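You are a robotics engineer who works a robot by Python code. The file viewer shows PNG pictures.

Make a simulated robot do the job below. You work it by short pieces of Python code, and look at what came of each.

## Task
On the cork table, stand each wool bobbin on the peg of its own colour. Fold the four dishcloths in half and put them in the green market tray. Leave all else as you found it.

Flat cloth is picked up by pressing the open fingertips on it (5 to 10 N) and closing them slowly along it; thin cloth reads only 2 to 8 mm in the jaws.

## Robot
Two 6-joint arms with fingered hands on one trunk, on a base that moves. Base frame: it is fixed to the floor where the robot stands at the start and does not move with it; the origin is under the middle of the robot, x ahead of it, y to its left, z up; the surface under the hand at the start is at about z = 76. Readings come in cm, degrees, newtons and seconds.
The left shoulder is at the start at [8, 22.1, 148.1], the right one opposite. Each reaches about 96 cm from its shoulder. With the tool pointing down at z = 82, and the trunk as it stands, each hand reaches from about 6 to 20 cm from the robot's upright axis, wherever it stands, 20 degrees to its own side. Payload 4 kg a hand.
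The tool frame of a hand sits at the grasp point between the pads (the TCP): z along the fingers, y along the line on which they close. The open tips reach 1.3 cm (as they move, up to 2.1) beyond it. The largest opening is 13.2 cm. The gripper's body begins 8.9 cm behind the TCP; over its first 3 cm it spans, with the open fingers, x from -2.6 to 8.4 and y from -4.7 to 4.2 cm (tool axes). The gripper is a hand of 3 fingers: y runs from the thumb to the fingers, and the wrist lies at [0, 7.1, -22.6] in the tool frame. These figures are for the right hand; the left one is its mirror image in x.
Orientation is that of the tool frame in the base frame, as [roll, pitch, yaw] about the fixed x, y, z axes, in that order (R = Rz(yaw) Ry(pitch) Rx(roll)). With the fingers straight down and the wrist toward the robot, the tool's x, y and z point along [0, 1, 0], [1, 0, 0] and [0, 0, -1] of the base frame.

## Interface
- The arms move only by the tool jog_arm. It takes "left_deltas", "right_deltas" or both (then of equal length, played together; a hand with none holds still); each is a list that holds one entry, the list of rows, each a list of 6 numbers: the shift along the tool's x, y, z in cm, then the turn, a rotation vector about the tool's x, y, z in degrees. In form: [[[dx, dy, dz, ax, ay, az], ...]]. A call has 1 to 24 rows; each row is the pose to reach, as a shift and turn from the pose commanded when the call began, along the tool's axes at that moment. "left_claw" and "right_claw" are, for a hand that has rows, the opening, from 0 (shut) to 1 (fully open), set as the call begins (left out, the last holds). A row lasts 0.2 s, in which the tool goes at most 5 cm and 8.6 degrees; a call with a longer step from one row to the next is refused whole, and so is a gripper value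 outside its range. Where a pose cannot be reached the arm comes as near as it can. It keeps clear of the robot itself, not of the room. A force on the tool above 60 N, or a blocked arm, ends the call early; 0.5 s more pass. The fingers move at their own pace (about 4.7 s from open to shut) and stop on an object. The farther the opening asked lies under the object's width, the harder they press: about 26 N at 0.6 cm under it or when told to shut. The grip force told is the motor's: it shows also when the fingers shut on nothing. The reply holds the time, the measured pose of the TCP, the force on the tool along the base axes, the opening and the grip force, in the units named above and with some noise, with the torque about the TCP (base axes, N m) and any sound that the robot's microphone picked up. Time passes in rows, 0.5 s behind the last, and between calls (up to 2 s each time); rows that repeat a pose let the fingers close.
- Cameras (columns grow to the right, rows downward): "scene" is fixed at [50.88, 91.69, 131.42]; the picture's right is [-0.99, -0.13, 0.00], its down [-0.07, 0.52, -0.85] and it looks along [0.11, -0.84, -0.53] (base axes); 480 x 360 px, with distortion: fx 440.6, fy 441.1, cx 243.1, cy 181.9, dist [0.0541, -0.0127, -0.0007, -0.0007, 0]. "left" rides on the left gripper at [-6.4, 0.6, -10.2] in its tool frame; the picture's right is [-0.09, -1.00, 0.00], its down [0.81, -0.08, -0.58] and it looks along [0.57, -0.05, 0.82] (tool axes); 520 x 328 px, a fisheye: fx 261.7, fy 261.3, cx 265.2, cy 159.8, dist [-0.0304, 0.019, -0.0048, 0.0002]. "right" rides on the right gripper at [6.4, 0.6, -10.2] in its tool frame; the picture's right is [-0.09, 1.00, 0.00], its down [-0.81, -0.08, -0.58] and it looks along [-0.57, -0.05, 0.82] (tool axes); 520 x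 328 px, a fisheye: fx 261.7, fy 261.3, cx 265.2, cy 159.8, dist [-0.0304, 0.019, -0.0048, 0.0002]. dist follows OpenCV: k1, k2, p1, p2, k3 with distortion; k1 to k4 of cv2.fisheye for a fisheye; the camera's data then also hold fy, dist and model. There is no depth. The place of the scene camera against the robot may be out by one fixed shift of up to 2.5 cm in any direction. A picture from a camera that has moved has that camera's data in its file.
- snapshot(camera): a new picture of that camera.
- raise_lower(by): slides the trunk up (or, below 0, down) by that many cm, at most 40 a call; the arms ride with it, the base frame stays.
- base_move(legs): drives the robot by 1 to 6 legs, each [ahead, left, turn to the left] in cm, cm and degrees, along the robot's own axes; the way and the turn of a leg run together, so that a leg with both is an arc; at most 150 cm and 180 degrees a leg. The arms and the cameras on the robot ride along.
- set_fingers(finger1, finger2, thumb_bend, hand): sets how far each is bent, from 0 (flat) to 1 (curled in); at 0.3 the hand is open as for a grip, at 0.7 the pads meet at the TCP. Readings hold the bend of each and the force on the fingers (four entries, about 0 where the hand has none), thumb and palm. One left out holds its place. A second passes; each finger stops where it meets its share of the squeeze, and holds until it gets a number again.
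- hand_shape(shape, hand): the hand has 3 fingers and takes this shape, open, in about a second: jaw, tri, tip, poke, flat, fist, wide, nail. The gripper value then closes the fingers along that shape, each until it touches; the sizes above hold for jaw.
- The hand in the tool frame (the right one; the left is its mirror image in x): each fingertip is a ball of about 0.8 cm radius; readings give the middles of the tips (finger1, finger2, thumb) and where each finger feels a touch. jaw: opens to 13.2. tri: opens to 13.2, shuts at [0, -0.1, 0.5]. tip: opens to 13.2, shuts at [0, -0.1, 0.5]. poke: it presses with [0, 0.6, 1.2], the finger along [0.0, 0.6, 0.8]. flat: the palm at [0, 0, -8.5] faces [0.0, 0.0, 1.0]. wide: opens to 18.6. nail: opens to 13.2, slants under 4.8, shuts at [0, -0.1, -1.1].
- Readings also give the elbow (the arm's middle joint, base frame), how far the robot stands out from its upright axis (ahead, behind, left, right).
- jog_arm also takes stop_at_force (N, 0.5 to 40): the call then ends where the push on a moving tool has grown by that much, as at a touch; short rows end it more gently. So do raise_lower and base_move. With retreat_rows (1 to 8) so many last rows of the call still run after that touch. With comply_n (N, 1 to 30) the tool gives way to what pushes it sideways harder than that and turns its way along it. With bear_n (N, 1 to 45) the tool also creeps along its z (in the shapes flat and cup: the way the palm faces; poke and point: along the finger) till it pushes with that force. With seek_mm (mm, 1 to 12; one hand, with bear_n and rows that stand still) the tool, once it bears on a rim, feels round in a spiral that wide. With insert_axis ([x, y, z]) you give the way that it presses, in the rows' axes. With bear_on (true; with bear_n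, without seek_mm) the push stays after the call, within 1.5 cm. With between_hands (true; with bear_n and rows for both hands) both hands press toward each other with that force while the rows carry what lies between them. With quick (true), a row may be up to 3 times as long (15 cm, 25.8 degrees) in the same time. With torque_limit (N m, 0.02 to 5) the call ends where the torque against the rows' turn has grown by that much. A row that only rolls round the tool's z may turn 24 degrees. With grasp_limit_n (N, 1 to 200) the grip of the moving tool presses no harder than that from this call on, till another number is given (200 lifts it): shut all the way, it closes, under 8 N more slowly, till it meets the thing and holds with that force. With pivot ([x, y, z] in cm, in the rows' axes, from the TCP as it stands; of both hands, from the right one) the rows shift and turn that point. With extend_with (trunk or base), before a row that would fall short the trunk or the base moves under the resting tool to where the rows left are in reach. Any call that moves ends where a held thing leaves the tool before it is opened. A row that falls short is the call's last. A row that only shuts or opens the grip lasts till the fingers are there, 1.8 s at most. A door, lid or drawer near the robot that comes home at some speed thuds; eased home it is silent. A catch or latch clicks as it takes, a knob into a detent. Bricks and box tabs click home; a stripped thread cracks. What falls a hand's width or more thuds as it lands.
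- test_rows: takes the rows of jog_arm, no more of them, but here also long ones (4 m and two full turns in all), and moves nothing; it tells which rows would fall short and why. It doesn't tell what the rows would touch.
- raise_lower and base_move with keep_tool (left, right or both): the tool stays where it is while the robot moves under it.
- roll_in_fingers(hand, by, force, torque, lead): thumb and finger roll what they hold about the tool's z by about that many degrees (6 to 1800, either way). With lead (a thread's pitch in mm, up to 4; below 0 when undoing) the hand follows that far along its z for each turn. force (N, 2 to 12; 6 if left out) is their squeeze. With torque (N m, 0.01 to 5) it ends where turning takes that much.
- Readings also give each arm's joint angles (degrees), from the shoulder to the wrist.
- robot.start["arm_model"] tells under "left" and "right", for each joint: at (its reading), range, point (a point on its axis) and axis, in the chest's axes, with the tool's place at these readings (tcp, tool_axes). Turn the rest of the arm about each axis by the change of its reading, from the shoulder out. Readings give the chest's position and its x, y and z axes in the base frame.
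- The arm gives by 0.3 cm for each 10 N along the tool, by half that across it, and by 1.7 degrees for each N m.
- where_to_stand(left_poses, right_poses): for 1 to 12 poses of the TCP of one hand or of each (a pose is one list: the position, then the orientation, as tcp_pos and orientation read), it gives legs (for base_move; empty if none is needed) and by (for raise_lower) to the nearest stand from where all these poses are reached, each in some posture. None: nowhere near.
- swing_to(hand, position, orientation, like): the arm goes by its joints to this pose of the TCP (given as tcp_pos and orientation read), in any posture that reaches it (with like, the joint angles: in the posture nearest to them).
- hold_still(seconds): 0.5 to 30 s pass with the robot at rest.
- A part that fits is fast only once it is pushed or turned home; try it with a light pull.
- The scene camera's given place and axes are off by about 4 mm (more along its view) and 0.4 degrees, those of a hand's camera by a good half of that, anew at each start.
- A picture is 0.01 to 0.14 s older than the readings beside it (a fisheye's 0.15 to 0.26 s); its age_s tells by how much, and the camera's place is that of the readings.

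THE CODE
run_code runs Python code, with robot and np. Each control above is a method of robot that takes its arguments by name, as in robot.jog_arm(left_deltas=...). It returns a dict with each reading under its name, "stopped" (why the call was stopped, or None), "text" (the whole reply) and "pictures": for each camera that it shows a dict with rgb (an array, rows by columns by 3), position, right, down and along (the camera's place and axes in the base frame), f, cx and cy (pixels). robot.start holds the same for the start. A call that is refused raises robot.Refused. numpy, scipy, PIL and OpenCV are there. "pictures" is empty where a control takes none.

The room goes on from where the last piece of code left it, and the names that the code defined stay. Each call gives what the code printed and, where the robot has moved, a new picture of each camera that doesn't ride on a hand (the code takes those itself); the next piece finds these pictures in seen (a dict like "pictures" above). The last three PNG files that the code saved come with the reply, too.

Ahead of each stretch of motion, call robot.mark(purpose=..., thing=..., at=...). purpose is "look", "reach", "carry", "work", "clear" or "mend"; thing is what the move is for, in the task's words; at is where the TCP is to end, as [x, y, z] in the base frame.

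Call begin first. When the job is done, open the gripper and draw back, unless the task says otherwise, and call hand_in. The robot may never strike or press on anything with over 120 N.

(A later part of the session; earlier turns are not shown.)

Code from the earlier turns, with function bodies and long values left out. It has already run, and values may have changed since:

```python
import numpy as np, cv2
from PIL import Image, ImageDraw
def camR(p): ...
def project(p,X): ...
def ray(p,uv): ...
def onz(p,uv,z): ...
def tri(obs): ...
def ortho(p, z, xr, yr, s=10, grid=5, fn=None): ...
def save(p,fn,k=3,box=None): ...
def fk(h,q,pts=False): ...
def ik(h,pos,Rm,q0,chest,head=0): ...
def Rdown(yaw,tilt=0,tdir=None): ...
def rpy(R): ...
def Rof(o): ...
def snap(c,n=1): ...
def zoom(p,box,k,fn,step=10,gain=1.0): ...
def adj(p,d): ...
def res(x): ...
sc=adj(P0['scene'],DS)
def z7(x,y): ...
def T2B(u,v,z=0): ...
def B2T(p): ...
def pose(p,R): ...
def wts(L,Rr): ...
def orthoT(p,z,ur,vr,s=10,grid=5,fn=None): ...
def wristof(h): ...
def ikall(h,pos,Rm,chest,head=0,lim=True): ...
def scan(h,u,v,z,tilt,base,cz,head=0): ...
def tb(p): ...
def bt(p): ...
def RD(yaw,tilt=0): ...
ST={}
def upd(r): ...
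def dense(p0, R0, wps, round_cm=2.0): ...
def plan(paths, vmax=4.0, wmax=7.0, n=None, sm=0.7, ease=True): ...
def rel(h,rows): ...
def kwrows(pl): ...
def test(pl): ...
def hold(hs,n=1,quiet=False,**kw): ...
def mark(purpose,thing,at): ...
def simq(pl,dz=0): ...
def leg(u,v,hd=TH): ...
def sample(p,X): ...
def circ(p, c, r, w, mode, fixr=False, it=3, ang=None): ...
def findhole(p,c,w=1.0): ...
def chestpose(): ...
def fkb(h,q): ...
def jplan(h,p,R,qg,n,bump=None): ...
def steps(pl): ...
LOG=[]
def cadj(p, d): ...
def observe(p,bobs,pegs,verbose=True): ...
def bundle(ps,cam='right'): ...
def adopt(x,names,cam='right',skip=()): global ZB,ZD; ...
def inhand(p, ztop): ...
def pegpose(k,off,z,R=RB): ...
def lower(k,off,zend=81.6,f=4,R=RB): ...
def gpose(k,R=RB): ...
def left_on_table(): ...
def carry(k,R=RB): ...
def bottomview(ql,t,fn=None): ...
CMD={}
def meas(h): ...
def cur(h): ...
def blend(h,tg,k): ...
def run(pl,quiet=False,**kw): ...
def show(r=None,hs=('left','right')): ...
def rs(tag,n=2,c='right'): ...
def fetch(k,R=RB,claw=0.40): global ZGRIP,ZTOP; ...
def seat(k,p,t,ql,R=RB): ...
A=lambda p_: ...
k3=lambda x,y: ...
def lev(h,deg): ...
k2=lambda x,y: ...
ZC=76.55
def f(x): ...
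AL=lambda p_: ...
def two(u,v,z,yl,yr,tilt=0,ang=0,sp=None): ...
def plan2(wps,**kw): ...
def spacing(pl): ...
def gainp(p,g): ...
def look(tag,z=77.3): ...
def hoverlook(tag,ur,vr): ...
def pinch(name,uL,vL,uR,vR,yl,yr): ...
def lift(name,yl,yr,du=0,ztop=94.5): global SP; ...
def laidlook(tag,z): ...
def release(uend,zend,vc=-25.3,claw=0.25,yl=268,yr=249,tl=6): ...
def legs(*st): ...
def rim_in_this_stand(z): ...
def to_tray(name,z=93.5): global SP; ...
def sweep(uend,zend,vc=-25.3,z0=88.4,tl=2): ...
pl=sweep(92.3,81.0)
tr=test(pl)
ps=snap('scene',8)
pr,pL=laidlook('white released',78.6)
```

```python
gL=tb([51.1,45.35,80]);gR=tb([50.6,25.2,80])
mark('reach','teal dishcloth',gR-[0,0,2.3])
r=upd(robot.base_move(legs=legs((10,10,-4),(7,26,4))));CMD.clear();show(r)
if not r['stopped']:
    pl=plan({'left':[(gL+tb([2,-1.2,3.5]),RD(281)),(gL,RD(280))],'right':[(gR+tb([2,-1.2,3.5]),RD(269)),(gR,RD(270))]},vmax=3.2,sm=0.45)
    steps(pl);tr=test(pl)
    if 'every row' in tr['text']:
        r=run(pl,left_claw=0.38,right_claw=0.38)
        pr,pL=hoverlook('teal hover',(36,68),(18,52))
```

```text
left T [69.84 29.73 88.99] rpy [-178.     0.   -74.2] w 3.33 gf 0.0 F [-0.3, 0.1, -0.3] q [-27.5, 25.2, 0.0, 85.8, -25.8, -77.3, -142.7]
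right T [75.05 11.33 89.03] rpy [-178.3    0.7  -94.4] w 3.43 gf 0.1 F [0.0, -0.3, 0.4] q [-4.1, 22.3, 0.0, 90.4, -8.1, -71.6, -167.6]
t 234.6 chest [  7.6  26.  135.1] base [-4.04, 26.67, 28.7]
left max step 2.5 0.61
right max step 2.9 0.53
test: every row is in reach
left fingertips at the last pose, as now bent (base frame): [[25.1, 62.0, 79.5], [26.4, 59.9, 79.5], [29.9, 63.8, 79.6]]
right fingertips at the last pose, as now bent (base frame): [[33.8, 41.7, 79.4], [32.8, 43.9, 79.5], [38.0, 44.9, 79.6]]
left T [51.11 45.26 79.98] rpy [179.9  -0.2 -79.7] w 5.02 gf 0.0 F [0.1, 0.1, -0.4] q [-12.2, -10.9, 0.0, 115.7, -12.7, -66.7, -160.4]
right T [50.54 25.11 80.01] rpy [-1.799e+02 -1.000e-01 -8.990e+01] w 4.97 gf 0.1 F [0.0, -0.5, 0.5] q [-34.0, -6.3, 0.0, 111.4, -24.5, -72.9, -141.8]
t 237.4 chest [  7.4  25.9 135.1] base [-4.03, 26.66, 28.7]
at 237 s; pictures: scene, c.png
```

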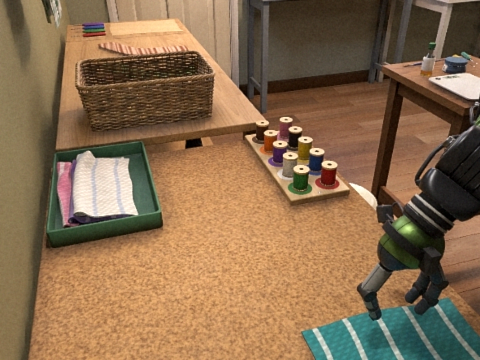

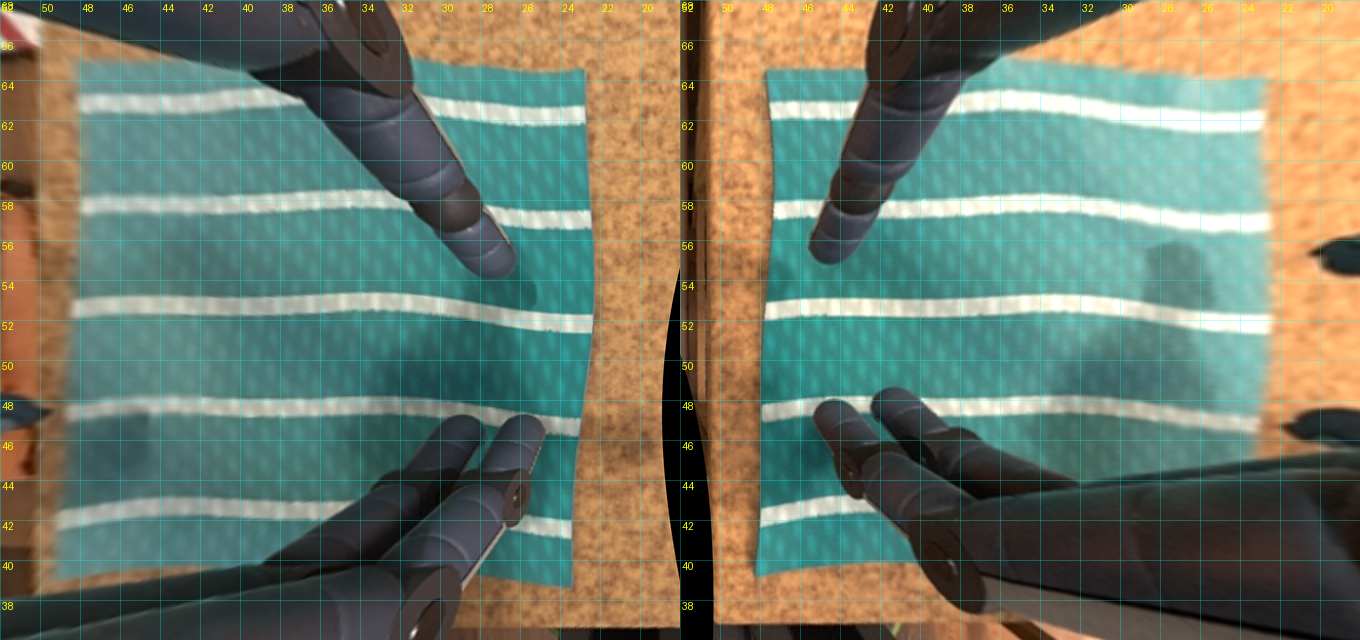

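```python
ok=pinch('teal dishcloth',51.0,45.3,50.5,25.15,276,270)
```

```text
right T [50.48 25.07 77.59] rpy [179.5   0.2 -89.8] w 5.0 gf 0.1 F [0.3, -1.4, 6.9] q [-33.5, -6.5, 0.0, 107.5, -24.2, -69.4, -140.5]
left T [50.97 45.26 77.56] rpy [ 1.795e+02  1.000e-01 -8.400e+01] w 5.06 gf 0.1 F [-1.4, 1.7, 7.4] q [-11.4, -11.3, 0.0, 112.0, -9.7, -62.3, -165.1]
t 239.0 chest [  7.3  25.9 135.1] base [-4.04, 26.66, 28.7]
left T [50.94 45.2  77.33] rpy [179.5   0.  -84. ] w 1.45 gf 25.5 F [0.5, -1.7, 7.3] q [-11.4, -11.4, 0.0, 111.7, -9.7, -61.9, -164.9]
right T [50.46 25.09 77.32] rpy [179.5   0.3 -89.8] w 1.23 gf 24.8 F [-1.3, -0.5, 6.3] q [-33.5, -6.6, 0.0, 107.2, -24.1, -69.0, -140.4]
t 244.7 chest [  7.3  25.9 135.1] base [-4.03, 26.66, 28.7]
at 245 s; pictures: scene, a.png
```

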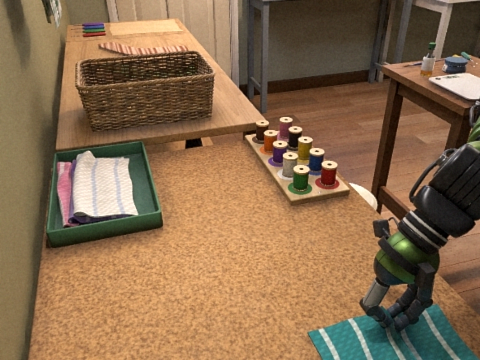

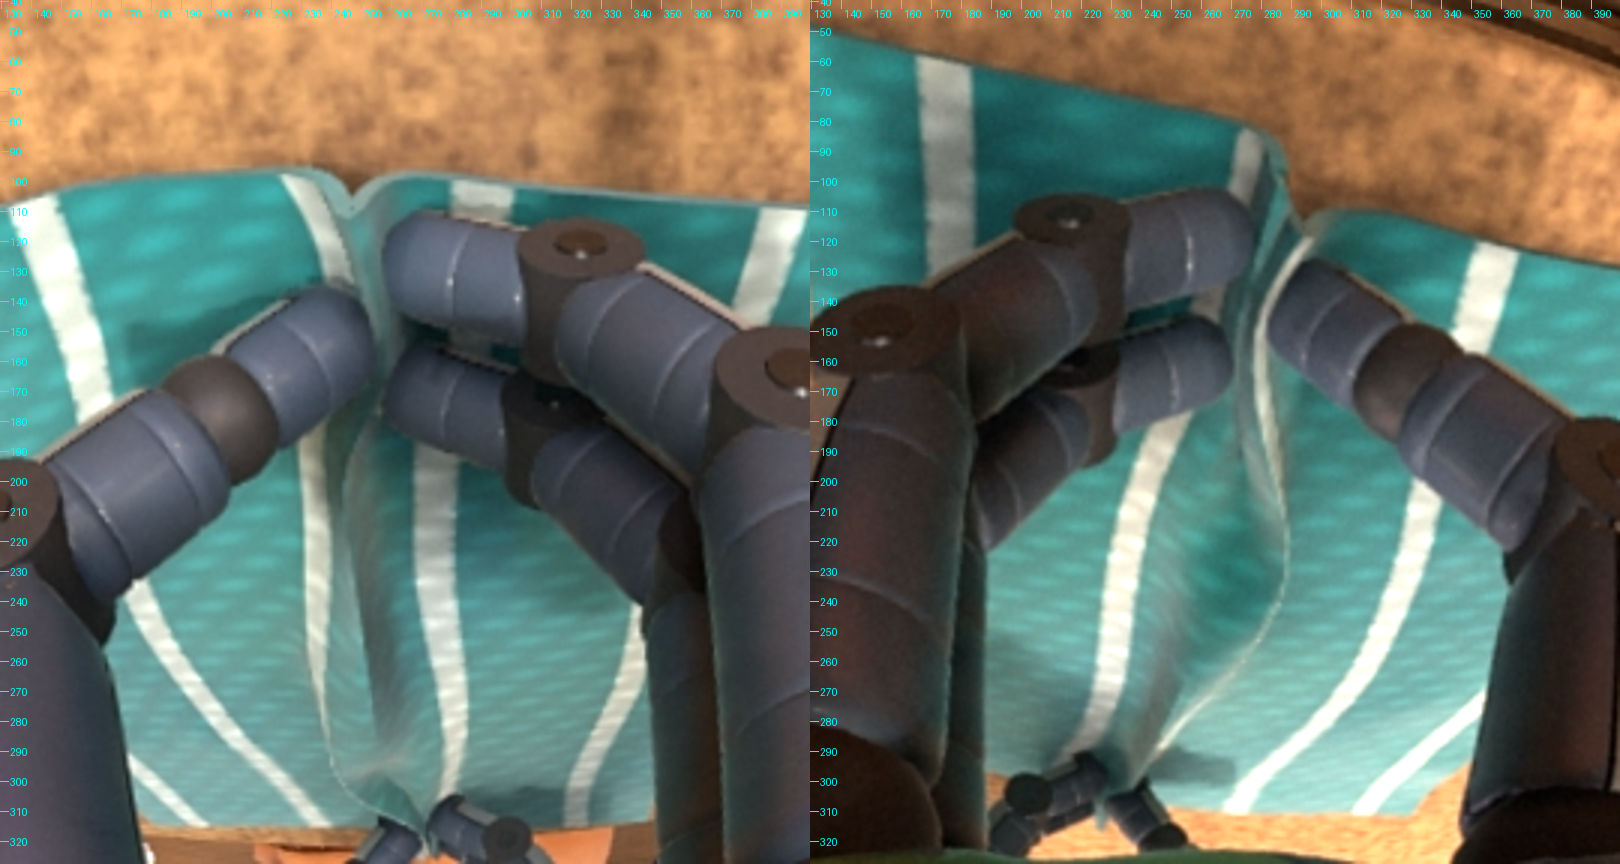

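```python
ims=[]
for tag,u0,v0 in [('pink pinch',52,7.2),('purple dishcloth pinch',80.5,7.2),('white dishcloth pinch',80.5,35.2),('teal dishcloth pinch',50.7,35.2)]:
    a=[p_ for p_ in LOG if p_['tag']==tag and p_['cam']=='right'][-1];b=[p_ for p_ in LOG if p_['tag']==tag and p_['cam']=='left'][-1]
    L_im=np.array(orthoT(AL(gainp(b,1.2)),ZC,(u0-15,u0+15),(v0+5,v0+15),s=22,grid=2));R_im=np.array(orthoT(A(a),ZC,(u0-15,u0+15),(v0-15,v0-5),s=22,grid=2))
    ims+= [L_im[:660,:220],R_im[:660,:220]]
Image.fromarray(np.hstack(ims)).save('a.png')
print(ST['left_fingertips'],ST['right_fingertips'])
```

```text
[[-1.17, 0.28, 0.32], [1.26, 0.45, 0.2], [0.01, -1.6, 0.08]] [[1.23, 0.37, 0.18], [-1.19, 0.15, 0.26], [-0.01, -1.39, 0.18]]
at 245 s; pictures: a.png
```

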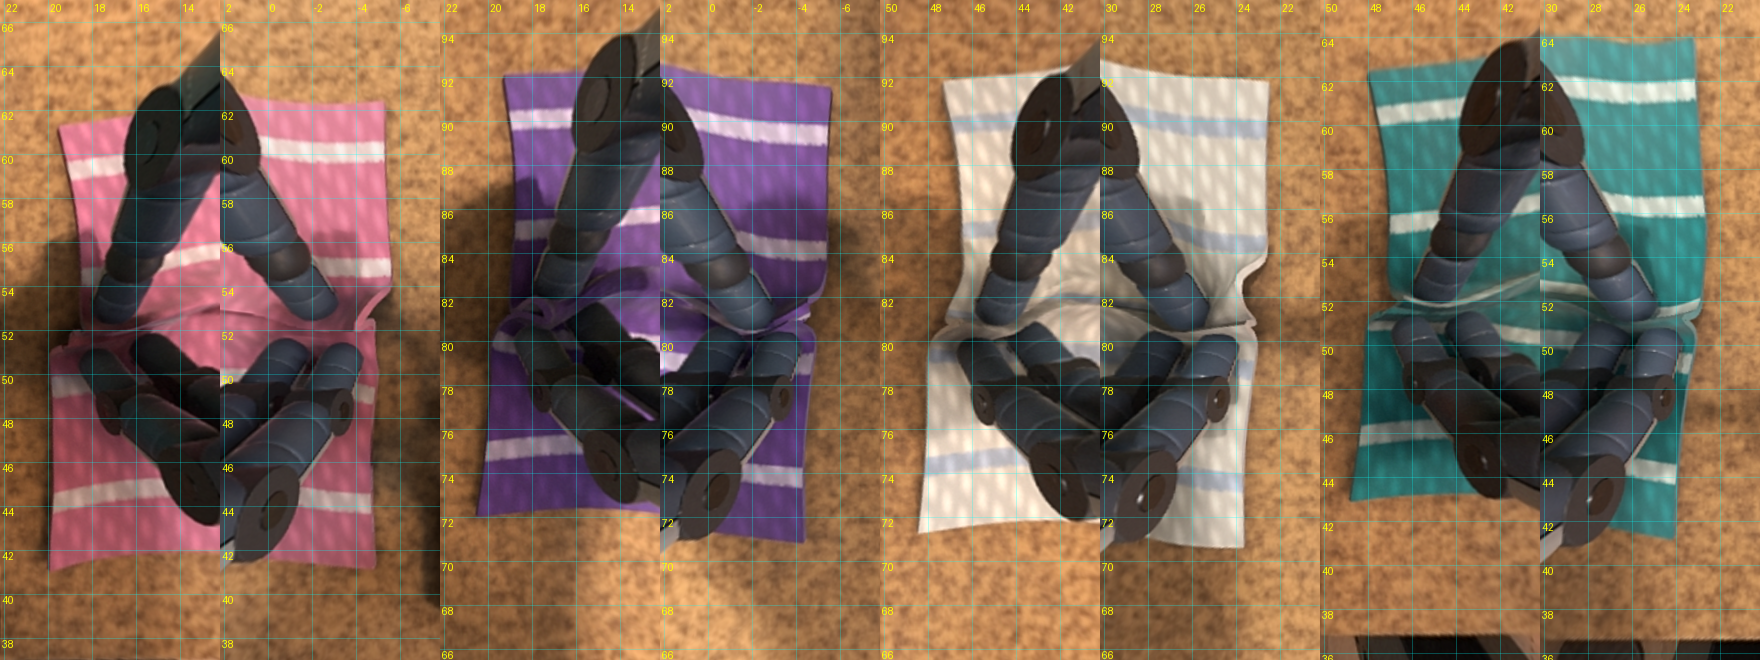

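```python
pr,pL=lift('teal dishcloth',284,270,3,95)
```

```text
test: every row is in reach
left fingertips at the last pose, as now bent (base frame): [[29.5, 64.1, 94.4], [30.9, 62.2, 94.5], [31.8, 64.3, 94.6]]
right fingertips at the last pose, as now bent (base frame): [[38.4, 44.0, 94.4], [37.6, 46.2, 94.3], [39.5, 45.8, 94.5]]
right T [53.59 25.31 94.68] rpy [179.7  -0.4 -90.2] w 1.11 gf 24.7 F [-0.4, 0.3, -0.3] q [-31.4, 6.1, 0.0, 124.0, -22.2, -95.8, -153.7]
left T [54.04 45.03 94.66] rpy [-179.9    0.2  -76.3] w 1.29 gf 24.9 F [-0.3, -0.9, -1.4] q [-12.9, 2.3, 0.0, 128.6, -14.6, -92.9, -163.2]
t 247.7 chest [  7.5  25.9 135.1] base [-4.03, 26.66, 28.7]
SP 19.799982230171643 [[-1.17, 0.28, 0.32], [1.26, 0.45, 0.2], [-0.01, -1.57, 0.2]] [[1.13, 0.26, 0.25], [-1.19, 0.15, 0.26], [-0.01, -1.39, 0.18]]
at 250 s; pictures: scene, a.png, b.png, c.png
```

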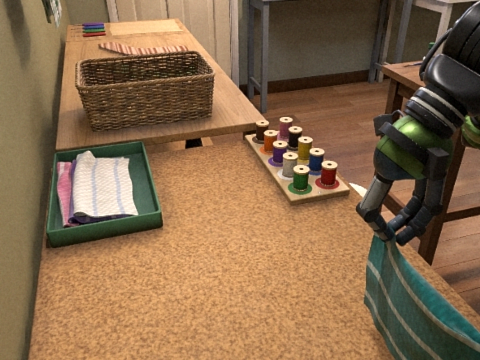

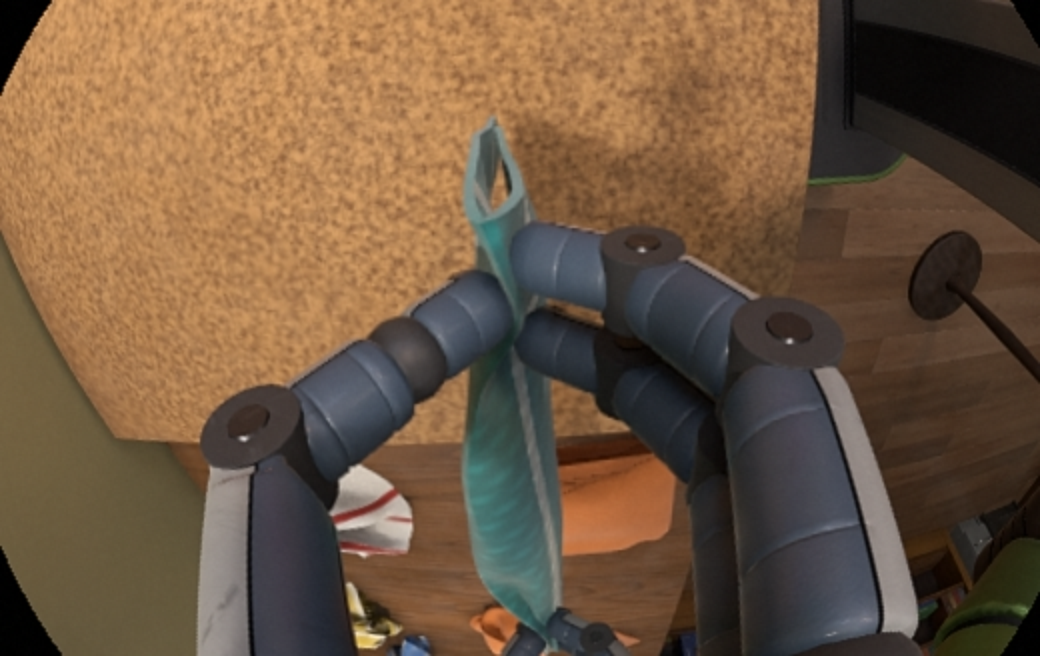

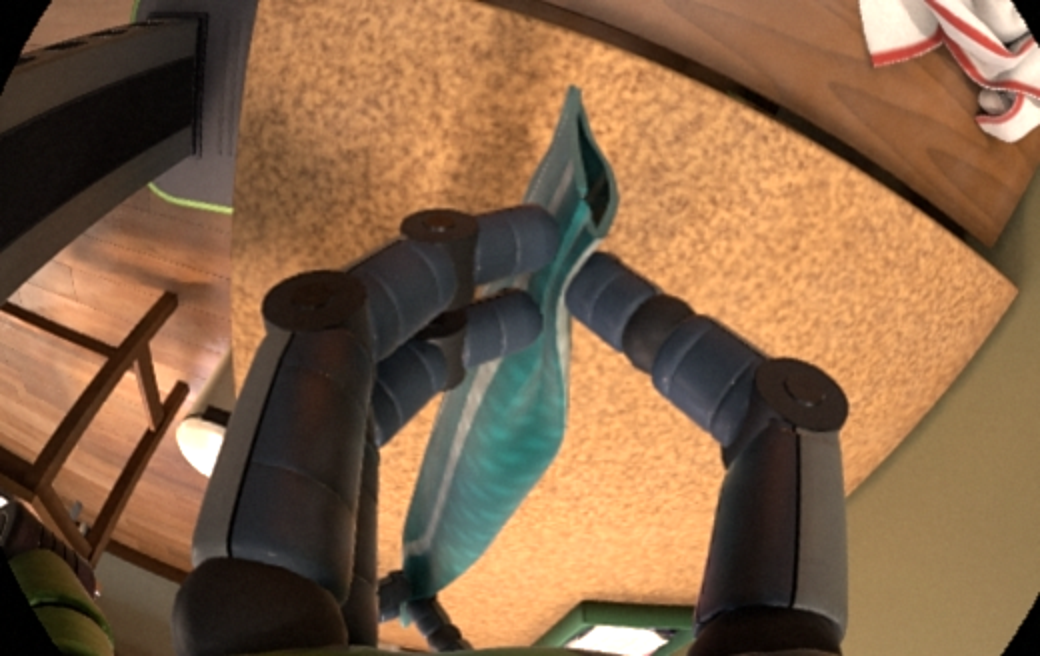

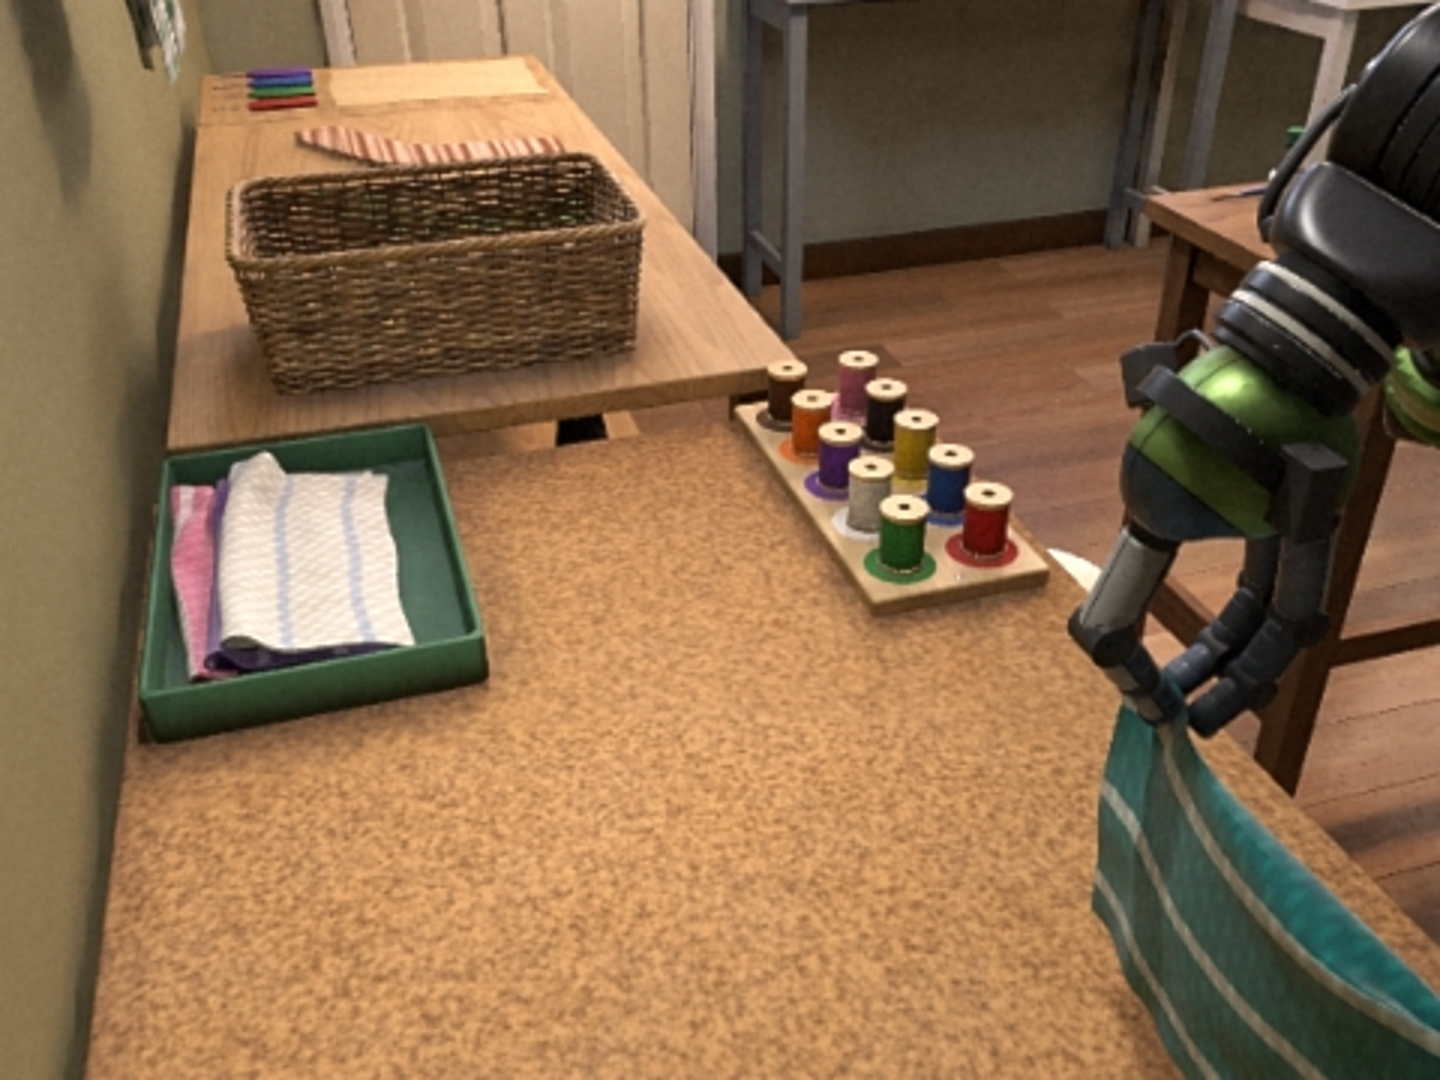

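```python
pr,pL=to_tray('teal dishcloth',94.5)
```

```text
[61.02129667 15.16641964] 16.2
[19.73 19.63 19.55 19.5  19.47 19.46 19.48 19.53 19.58 19.6 ]
test: every row is in reach
left fingertips at the last pose, as now bent (base frame): [[41.9, 47.3, 93.8], [43.4, 45.3, 93.9], [44.2, 47.5, 93.9]]
right fingertips at the last pose, as now bent (base frame): [[55.6, 30.5, 94.1], [55.2, 32.8, 94.0], [57.0, 32.0, 94.2]]
left T [58.36 24.41 94.16] rpy [180.    0.3 -75.9] w 1.29 gf 25.0 F [1.9, -1.2, -0.6] q [-38.5, 18.0, 0.0, 106.4, -29.2, -94.8, -141.8]
right T [63.71  5.68 94.3 ] rpy [-179.8    0.  -102.9] w 1.06 gf 25.0 F [-1.4, 1.5, 0.1] q [-0.3, 10.5, 0.0, 117.5, -11.0, -89.0, -166.6]
t 252.5 chest [  7.6  25.8 135.1] base [-4.03, 26.66, 28.7]
left T [ 74.47 -15.88  94.18] rpy [-179.9    0.3  -92.1] w 1.28 gf 24.8 F [1.0, -2.5, -0.8] q [-38.4, 18.0, 0.0, 106.5, -29.2, -94.8, -141.7]
right T [ 74.37 -35.41  94.3 ] rpy [-1.799e+02 -1.000e-01 -1.192e+02] w 0.93 gf 25.1 F [-0.9, 1.8, 0.3] q [-0.3, 10.6, 0.0, 117.4, -11.0, -89.0, -166.7]
t 256.4 chest [ 26.1  -0.3 135.1] base [23.81, 10.81, 12.4]
at 257 s; pictures: scene, a.png, b.png, c.png
```

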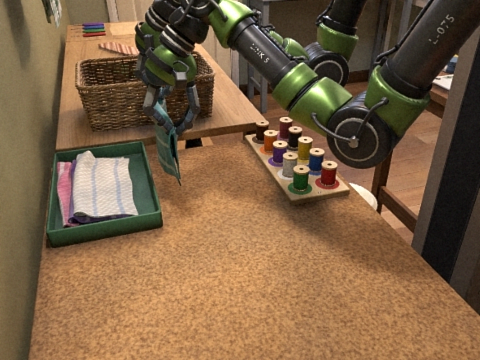

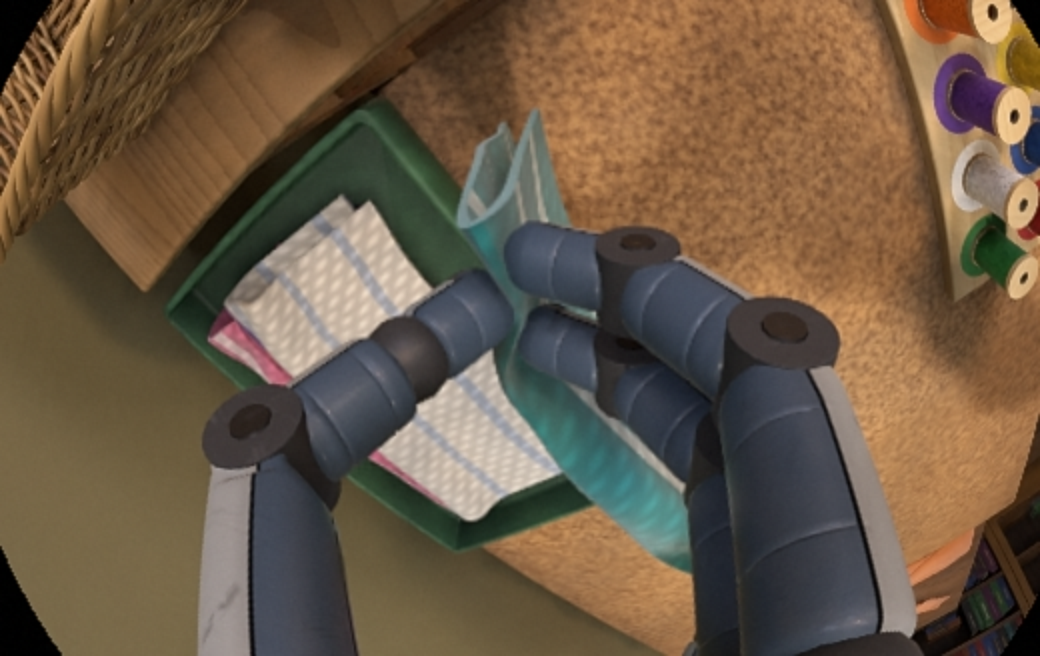

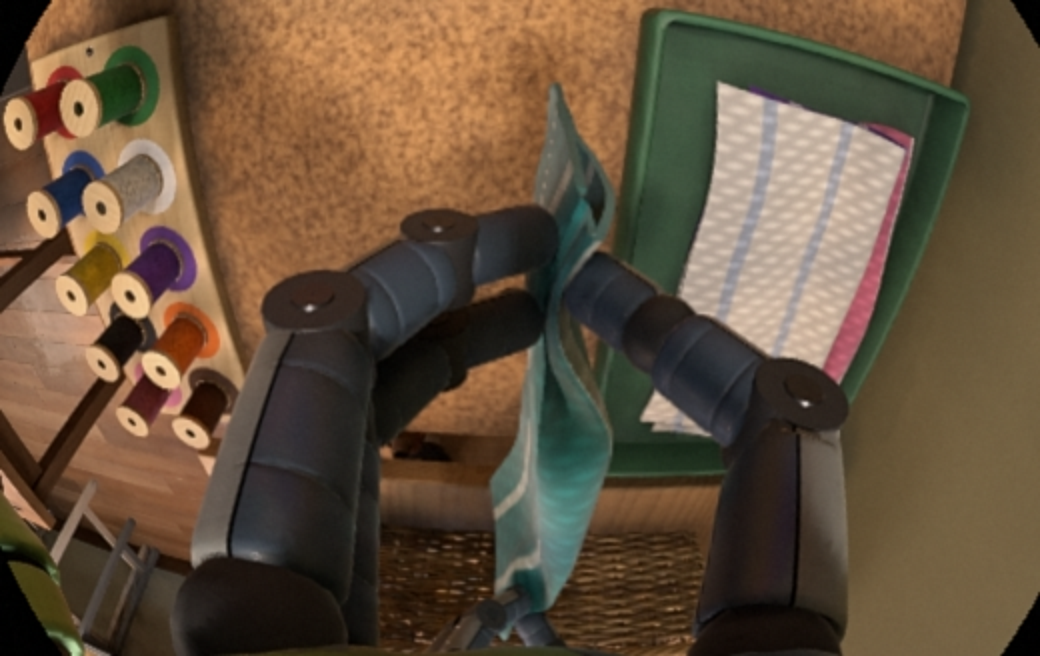

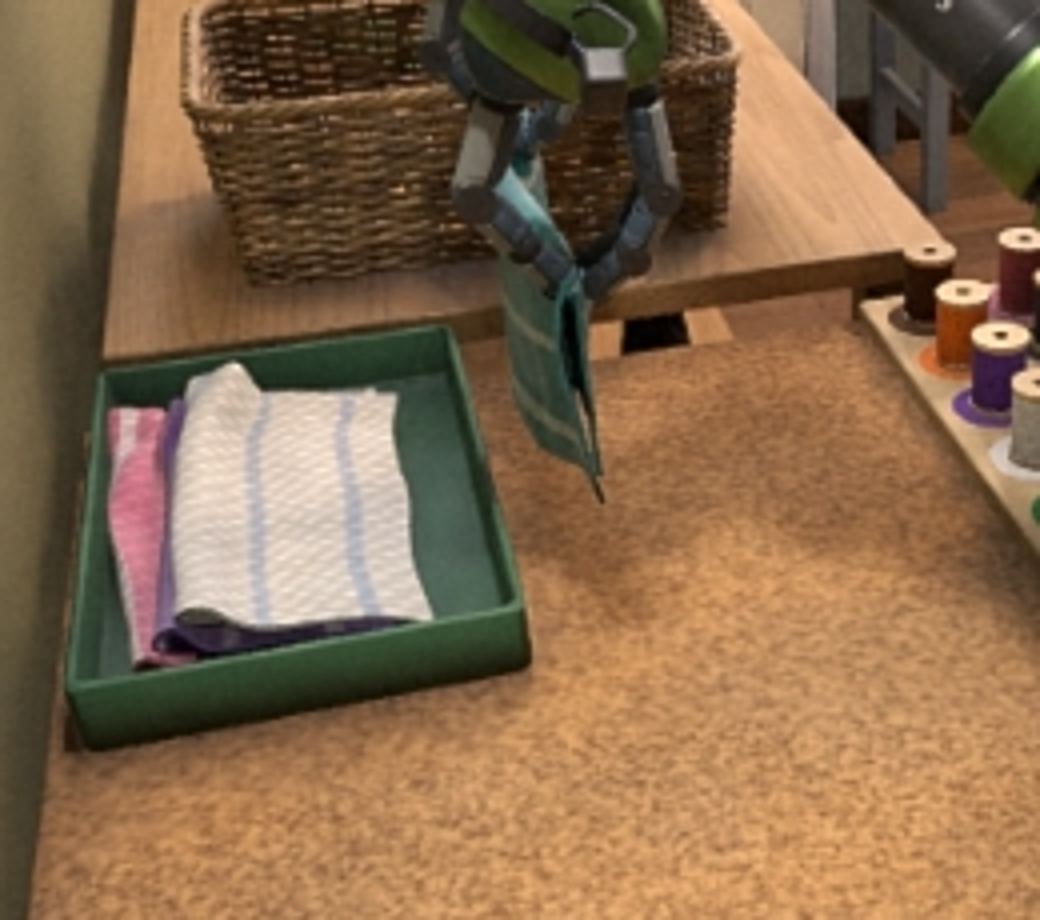

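```python
SP=19.35
pl=sweep(93.3,81.8,z0=89.6,tl=10);print(len(pl['left']));steps(pl);tr=test(pl)
if 'every row' in tr['text']:
    r=run(pl); pr,pL=laidlook('teal laid',78.8)
```

```text
18
left max step 1.47 2.25
right max step 1.47 2.34
test: every row is in reach
left fingertips at the last pose, as now bent (base frame): [[90.7, 25.5, 81.4], [91.6, 23.2, 81.5], [92.9, 25.1, 81.8]]
right fingertips at the last pose, as now bent (base frame): [[99.3, 5.7, 81.5], [99.1, 8.1, 81.4], [100.7, 7.0, 81.9]]
left T [ 93.28 -15.64  81.74] rpy [-170.1    0.4  -91.8] w 1.23 gf 24.9 F [0.2, -1.3, -1.1] q [-26.3, 29.3, 0.0, 64.9, -34.0, -55.7, -133.7]
right T [ 93.33 -34.96  81.79] rpy [-170.5    3.5 -110.7] w 0.89 gf 24.7 F [-1.3, 0.0, -0.1] q [-3.1, 26.2, 0.0, 70.1, -9.0, -47.1, -163.8]
t 261.5 chest [ 26.2  -0.4 135.1] base [23.81, 10.81, 12.4]
at 261 s; pictures: scene, a.png, b.png, c.png
```

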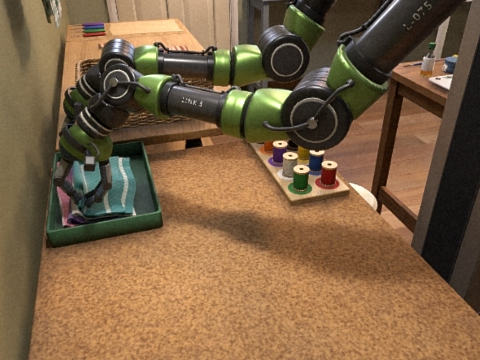

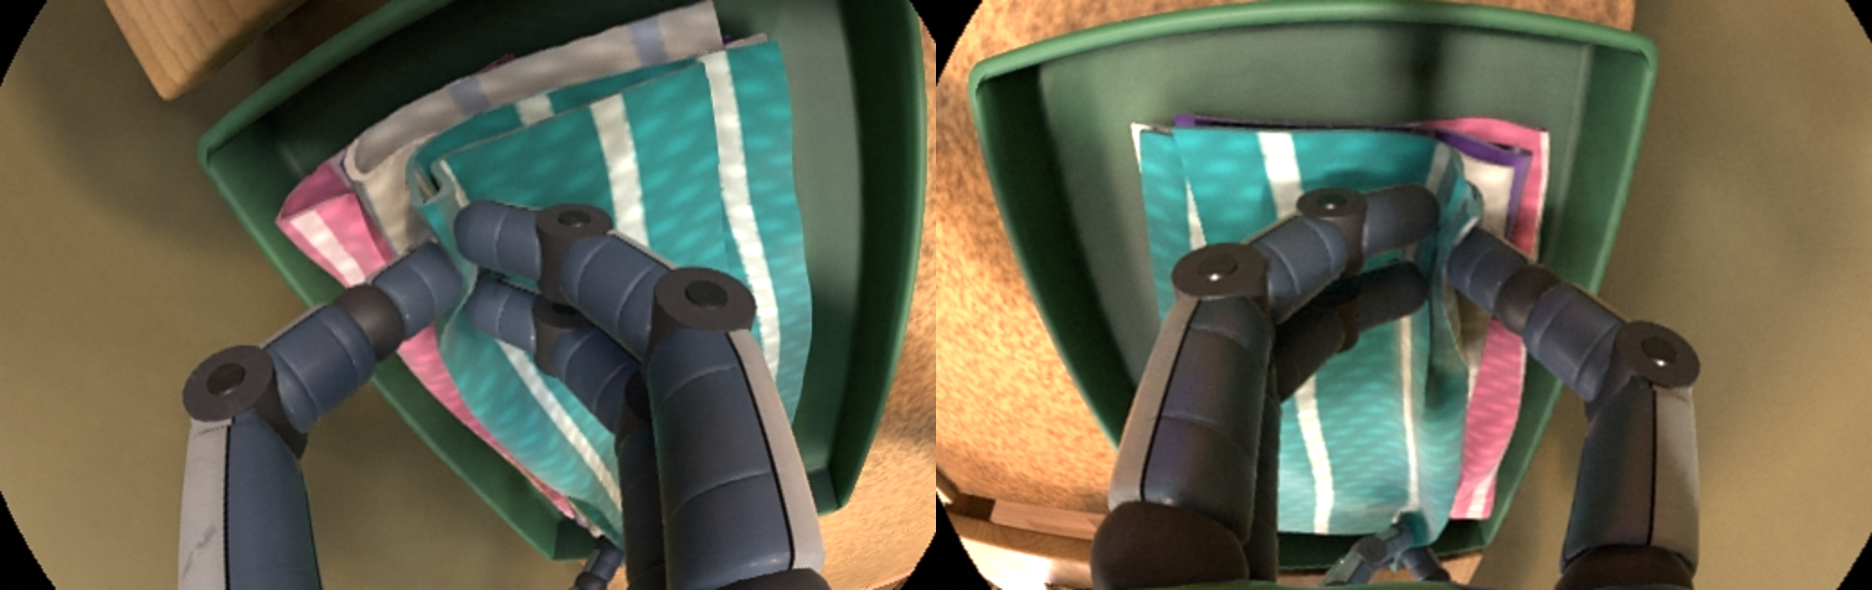

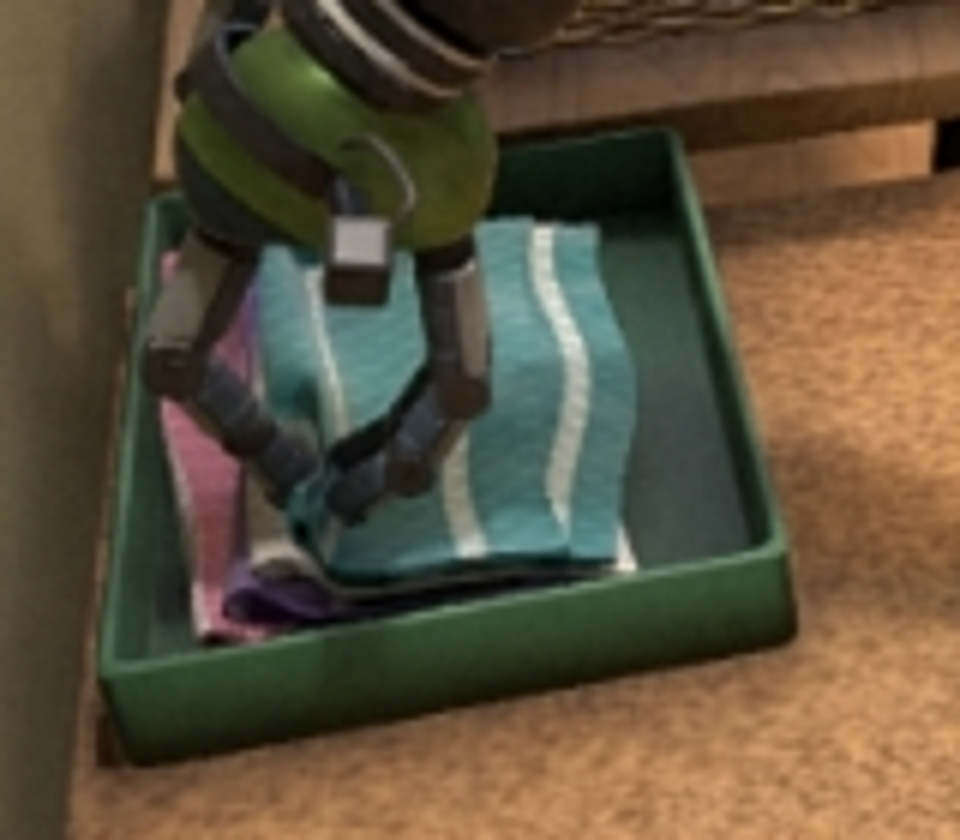

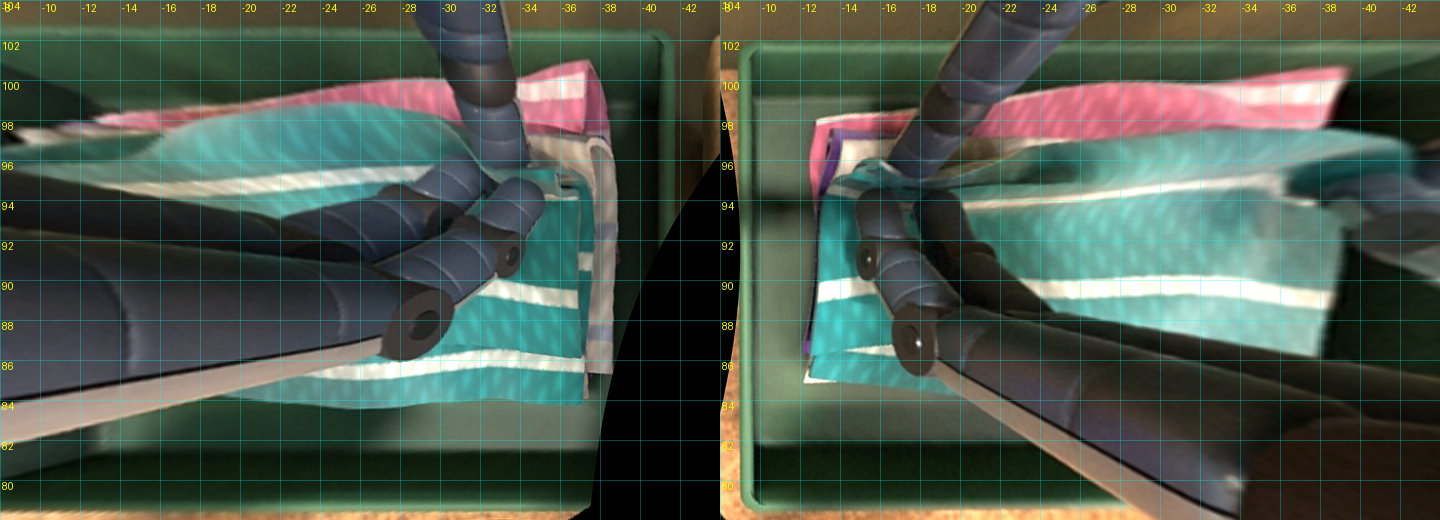

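```python
a=cur('left');b=cur('right')
pl=plan({'left':[(a[0]+tb([-1.3,0,0]),a[1])],'right':[(b[0]+tb([-2.2,0,0]),b[1])]},vmax=0.6)
mark('work','teal dishcloth',pl['right'][-1][0])
r=run(pl); pr,pL=laidlook('teal evened',78.8)
```

```text
left T [ 92.   -15.67  81.8 ] rpy [-170.1    0.3  -91.8] w 1.23 gf 24.7 F [0.8, -0.5, -1.1] q [-27.1, 27.4, 0.0, 68.0, -34.1, -57.2, -133.7]
right T [ 91.2  -34.96  81.76] rpy [-170.4    3.5 -110.8] w 0.89 gf 24.5 F [-0.5, 0.4, 0.6] q [-2.7, 22.5, 0.0, 75.7, -8.3, -48.9, -164.7]
t 263.0 chest [ 26.2  -0.4 135.1] base [23.81, 10.81, 12.4]
at 263 s; pictures: scene, a.png, b.png, c.png
```

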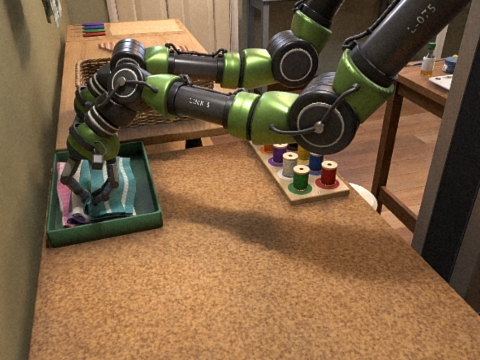

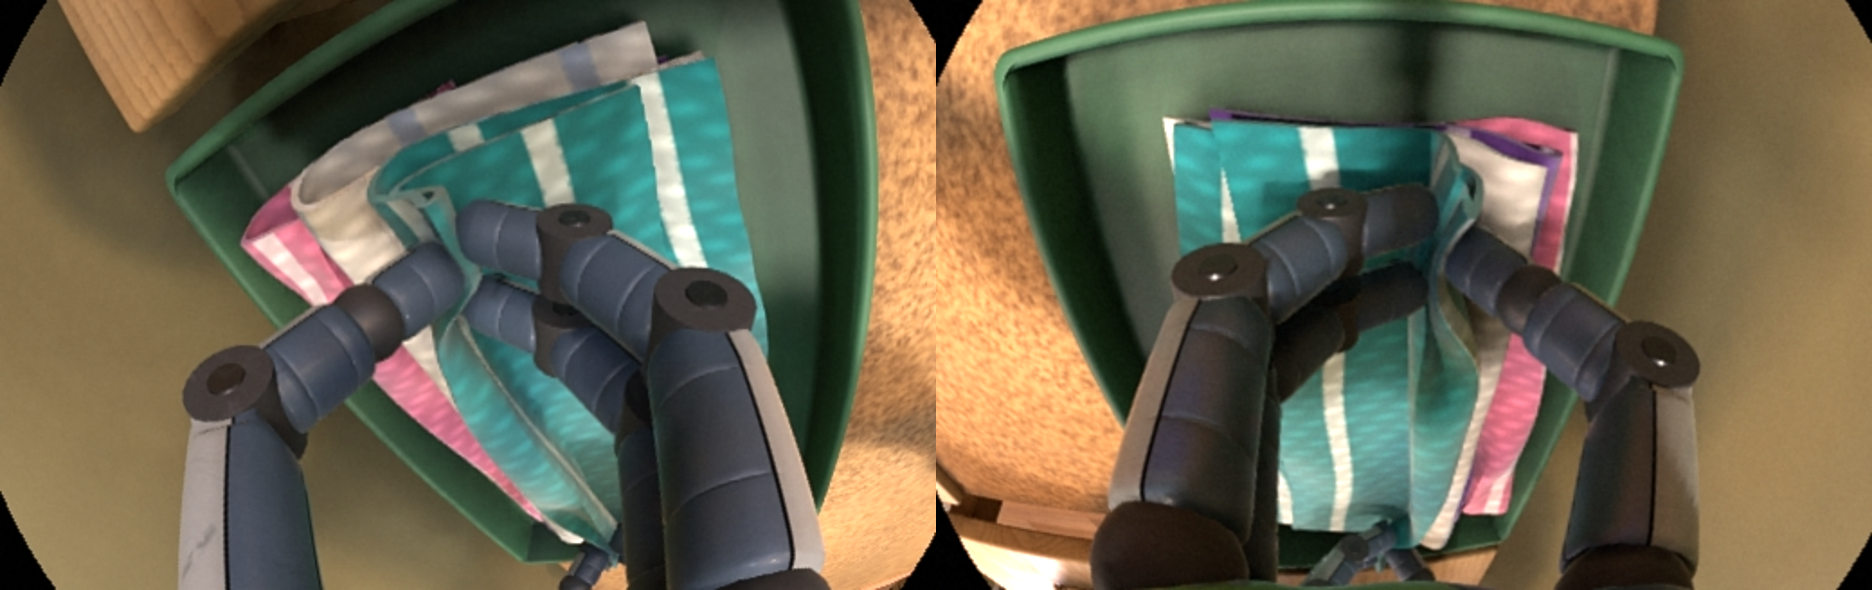

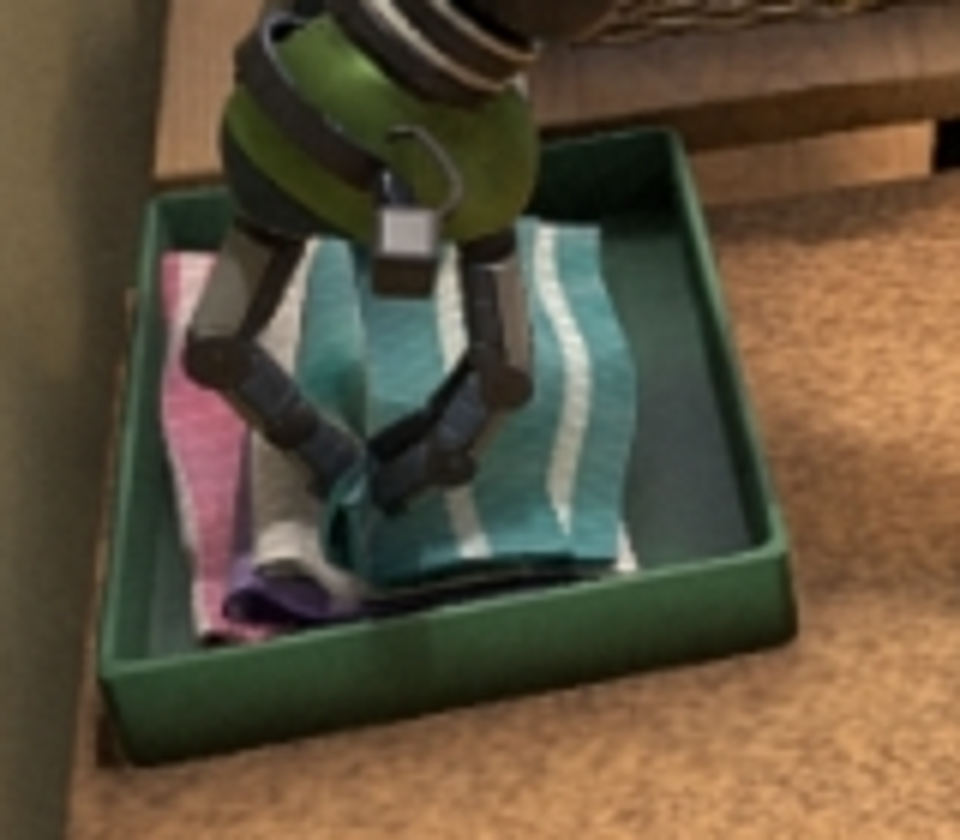

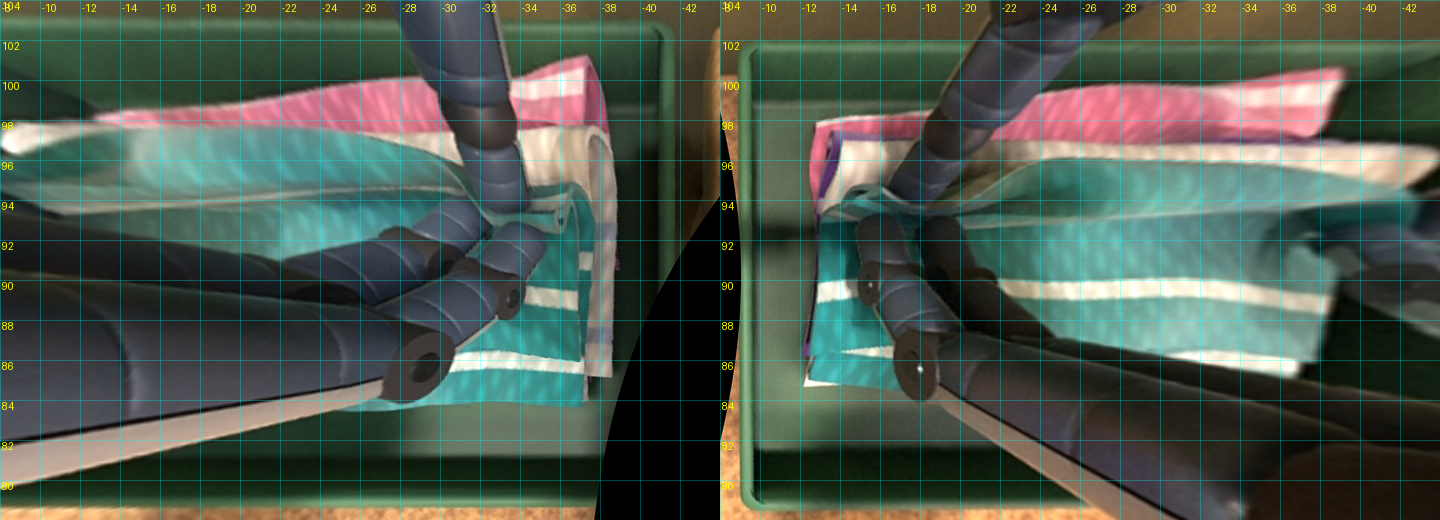

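```python
a=cur('left');b=cur('right')
e=two(93.3,-25.3,81.8,268,249,10)
fw={'left':[(a[0]+(e[0][0]-a[0])*f,a[1]) for f in (0.45,0.85,1,1,1)],'right':[(b[0]+(e[1][0]-b[0])*f,b[1]) for f in (0.45,0.85,1,1,1)]}
keep=dict(CMD);CMD['left']=fw['left'][-1];CMD['right']=fw['right'][-1]
pl=plan2([two(93.8,-25.3,85.3,268,249,10),two(87.5,-23.3,90.5,270,250,3)],vmax=2.2,sm=0.5)
CMD.clear();CMD.update(keep)
pl={h:fw[h]+pl[h] for h in pl};steps(pl);tr=test(pl)
if 'every row' in tr['text']:
    mark('clear','teal dishcloth',pl['right'][-1][0])
    r=run(pl,left_claw=0.27,right_claw=0.27)
    pr,pL=laidlook('teal released',79.2)
```

```text
left max step 2.15 1.86
right max step 2.15 1.81
test: every row is in reach
left fingertips at the last pose, as now bent (base frame): [[84.6, 24.9, 90.1], [85.5, 22.7, 90.2], [86.8, 24.5, 90.3]]
right fingertips at the last pose, as now bent (base frame): [[93.2, 5.1, 90.2], [93.0, 7.5, 90.1], [94.6, 6.4, 90.4]]
left T [ 87.54 -13.62  90.43] rpy [-177.    -0.2  -90.3] w 3.49 gf 0.1 F [0.3, -0.3, -0.9] q [-26.8, 25.3, 0.0, 87.9, -25.9, -78.2, -143.8]
right T [ 87.54 -33.02  90.51] rpy [-177.     1.  -109.7] w 3.63 gf 0.1 F [0.2, -0.1, -0.1] q [-4.4, 23.1, 0.0, 91.5, -7.7, -72.1, -168.3]
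t 265.9 chest [ 26.2  -0.3 135.1] base [23.81, 10.81, 12.4]
at 266 s; pictures: scene, a.png, b.png, c.png
```

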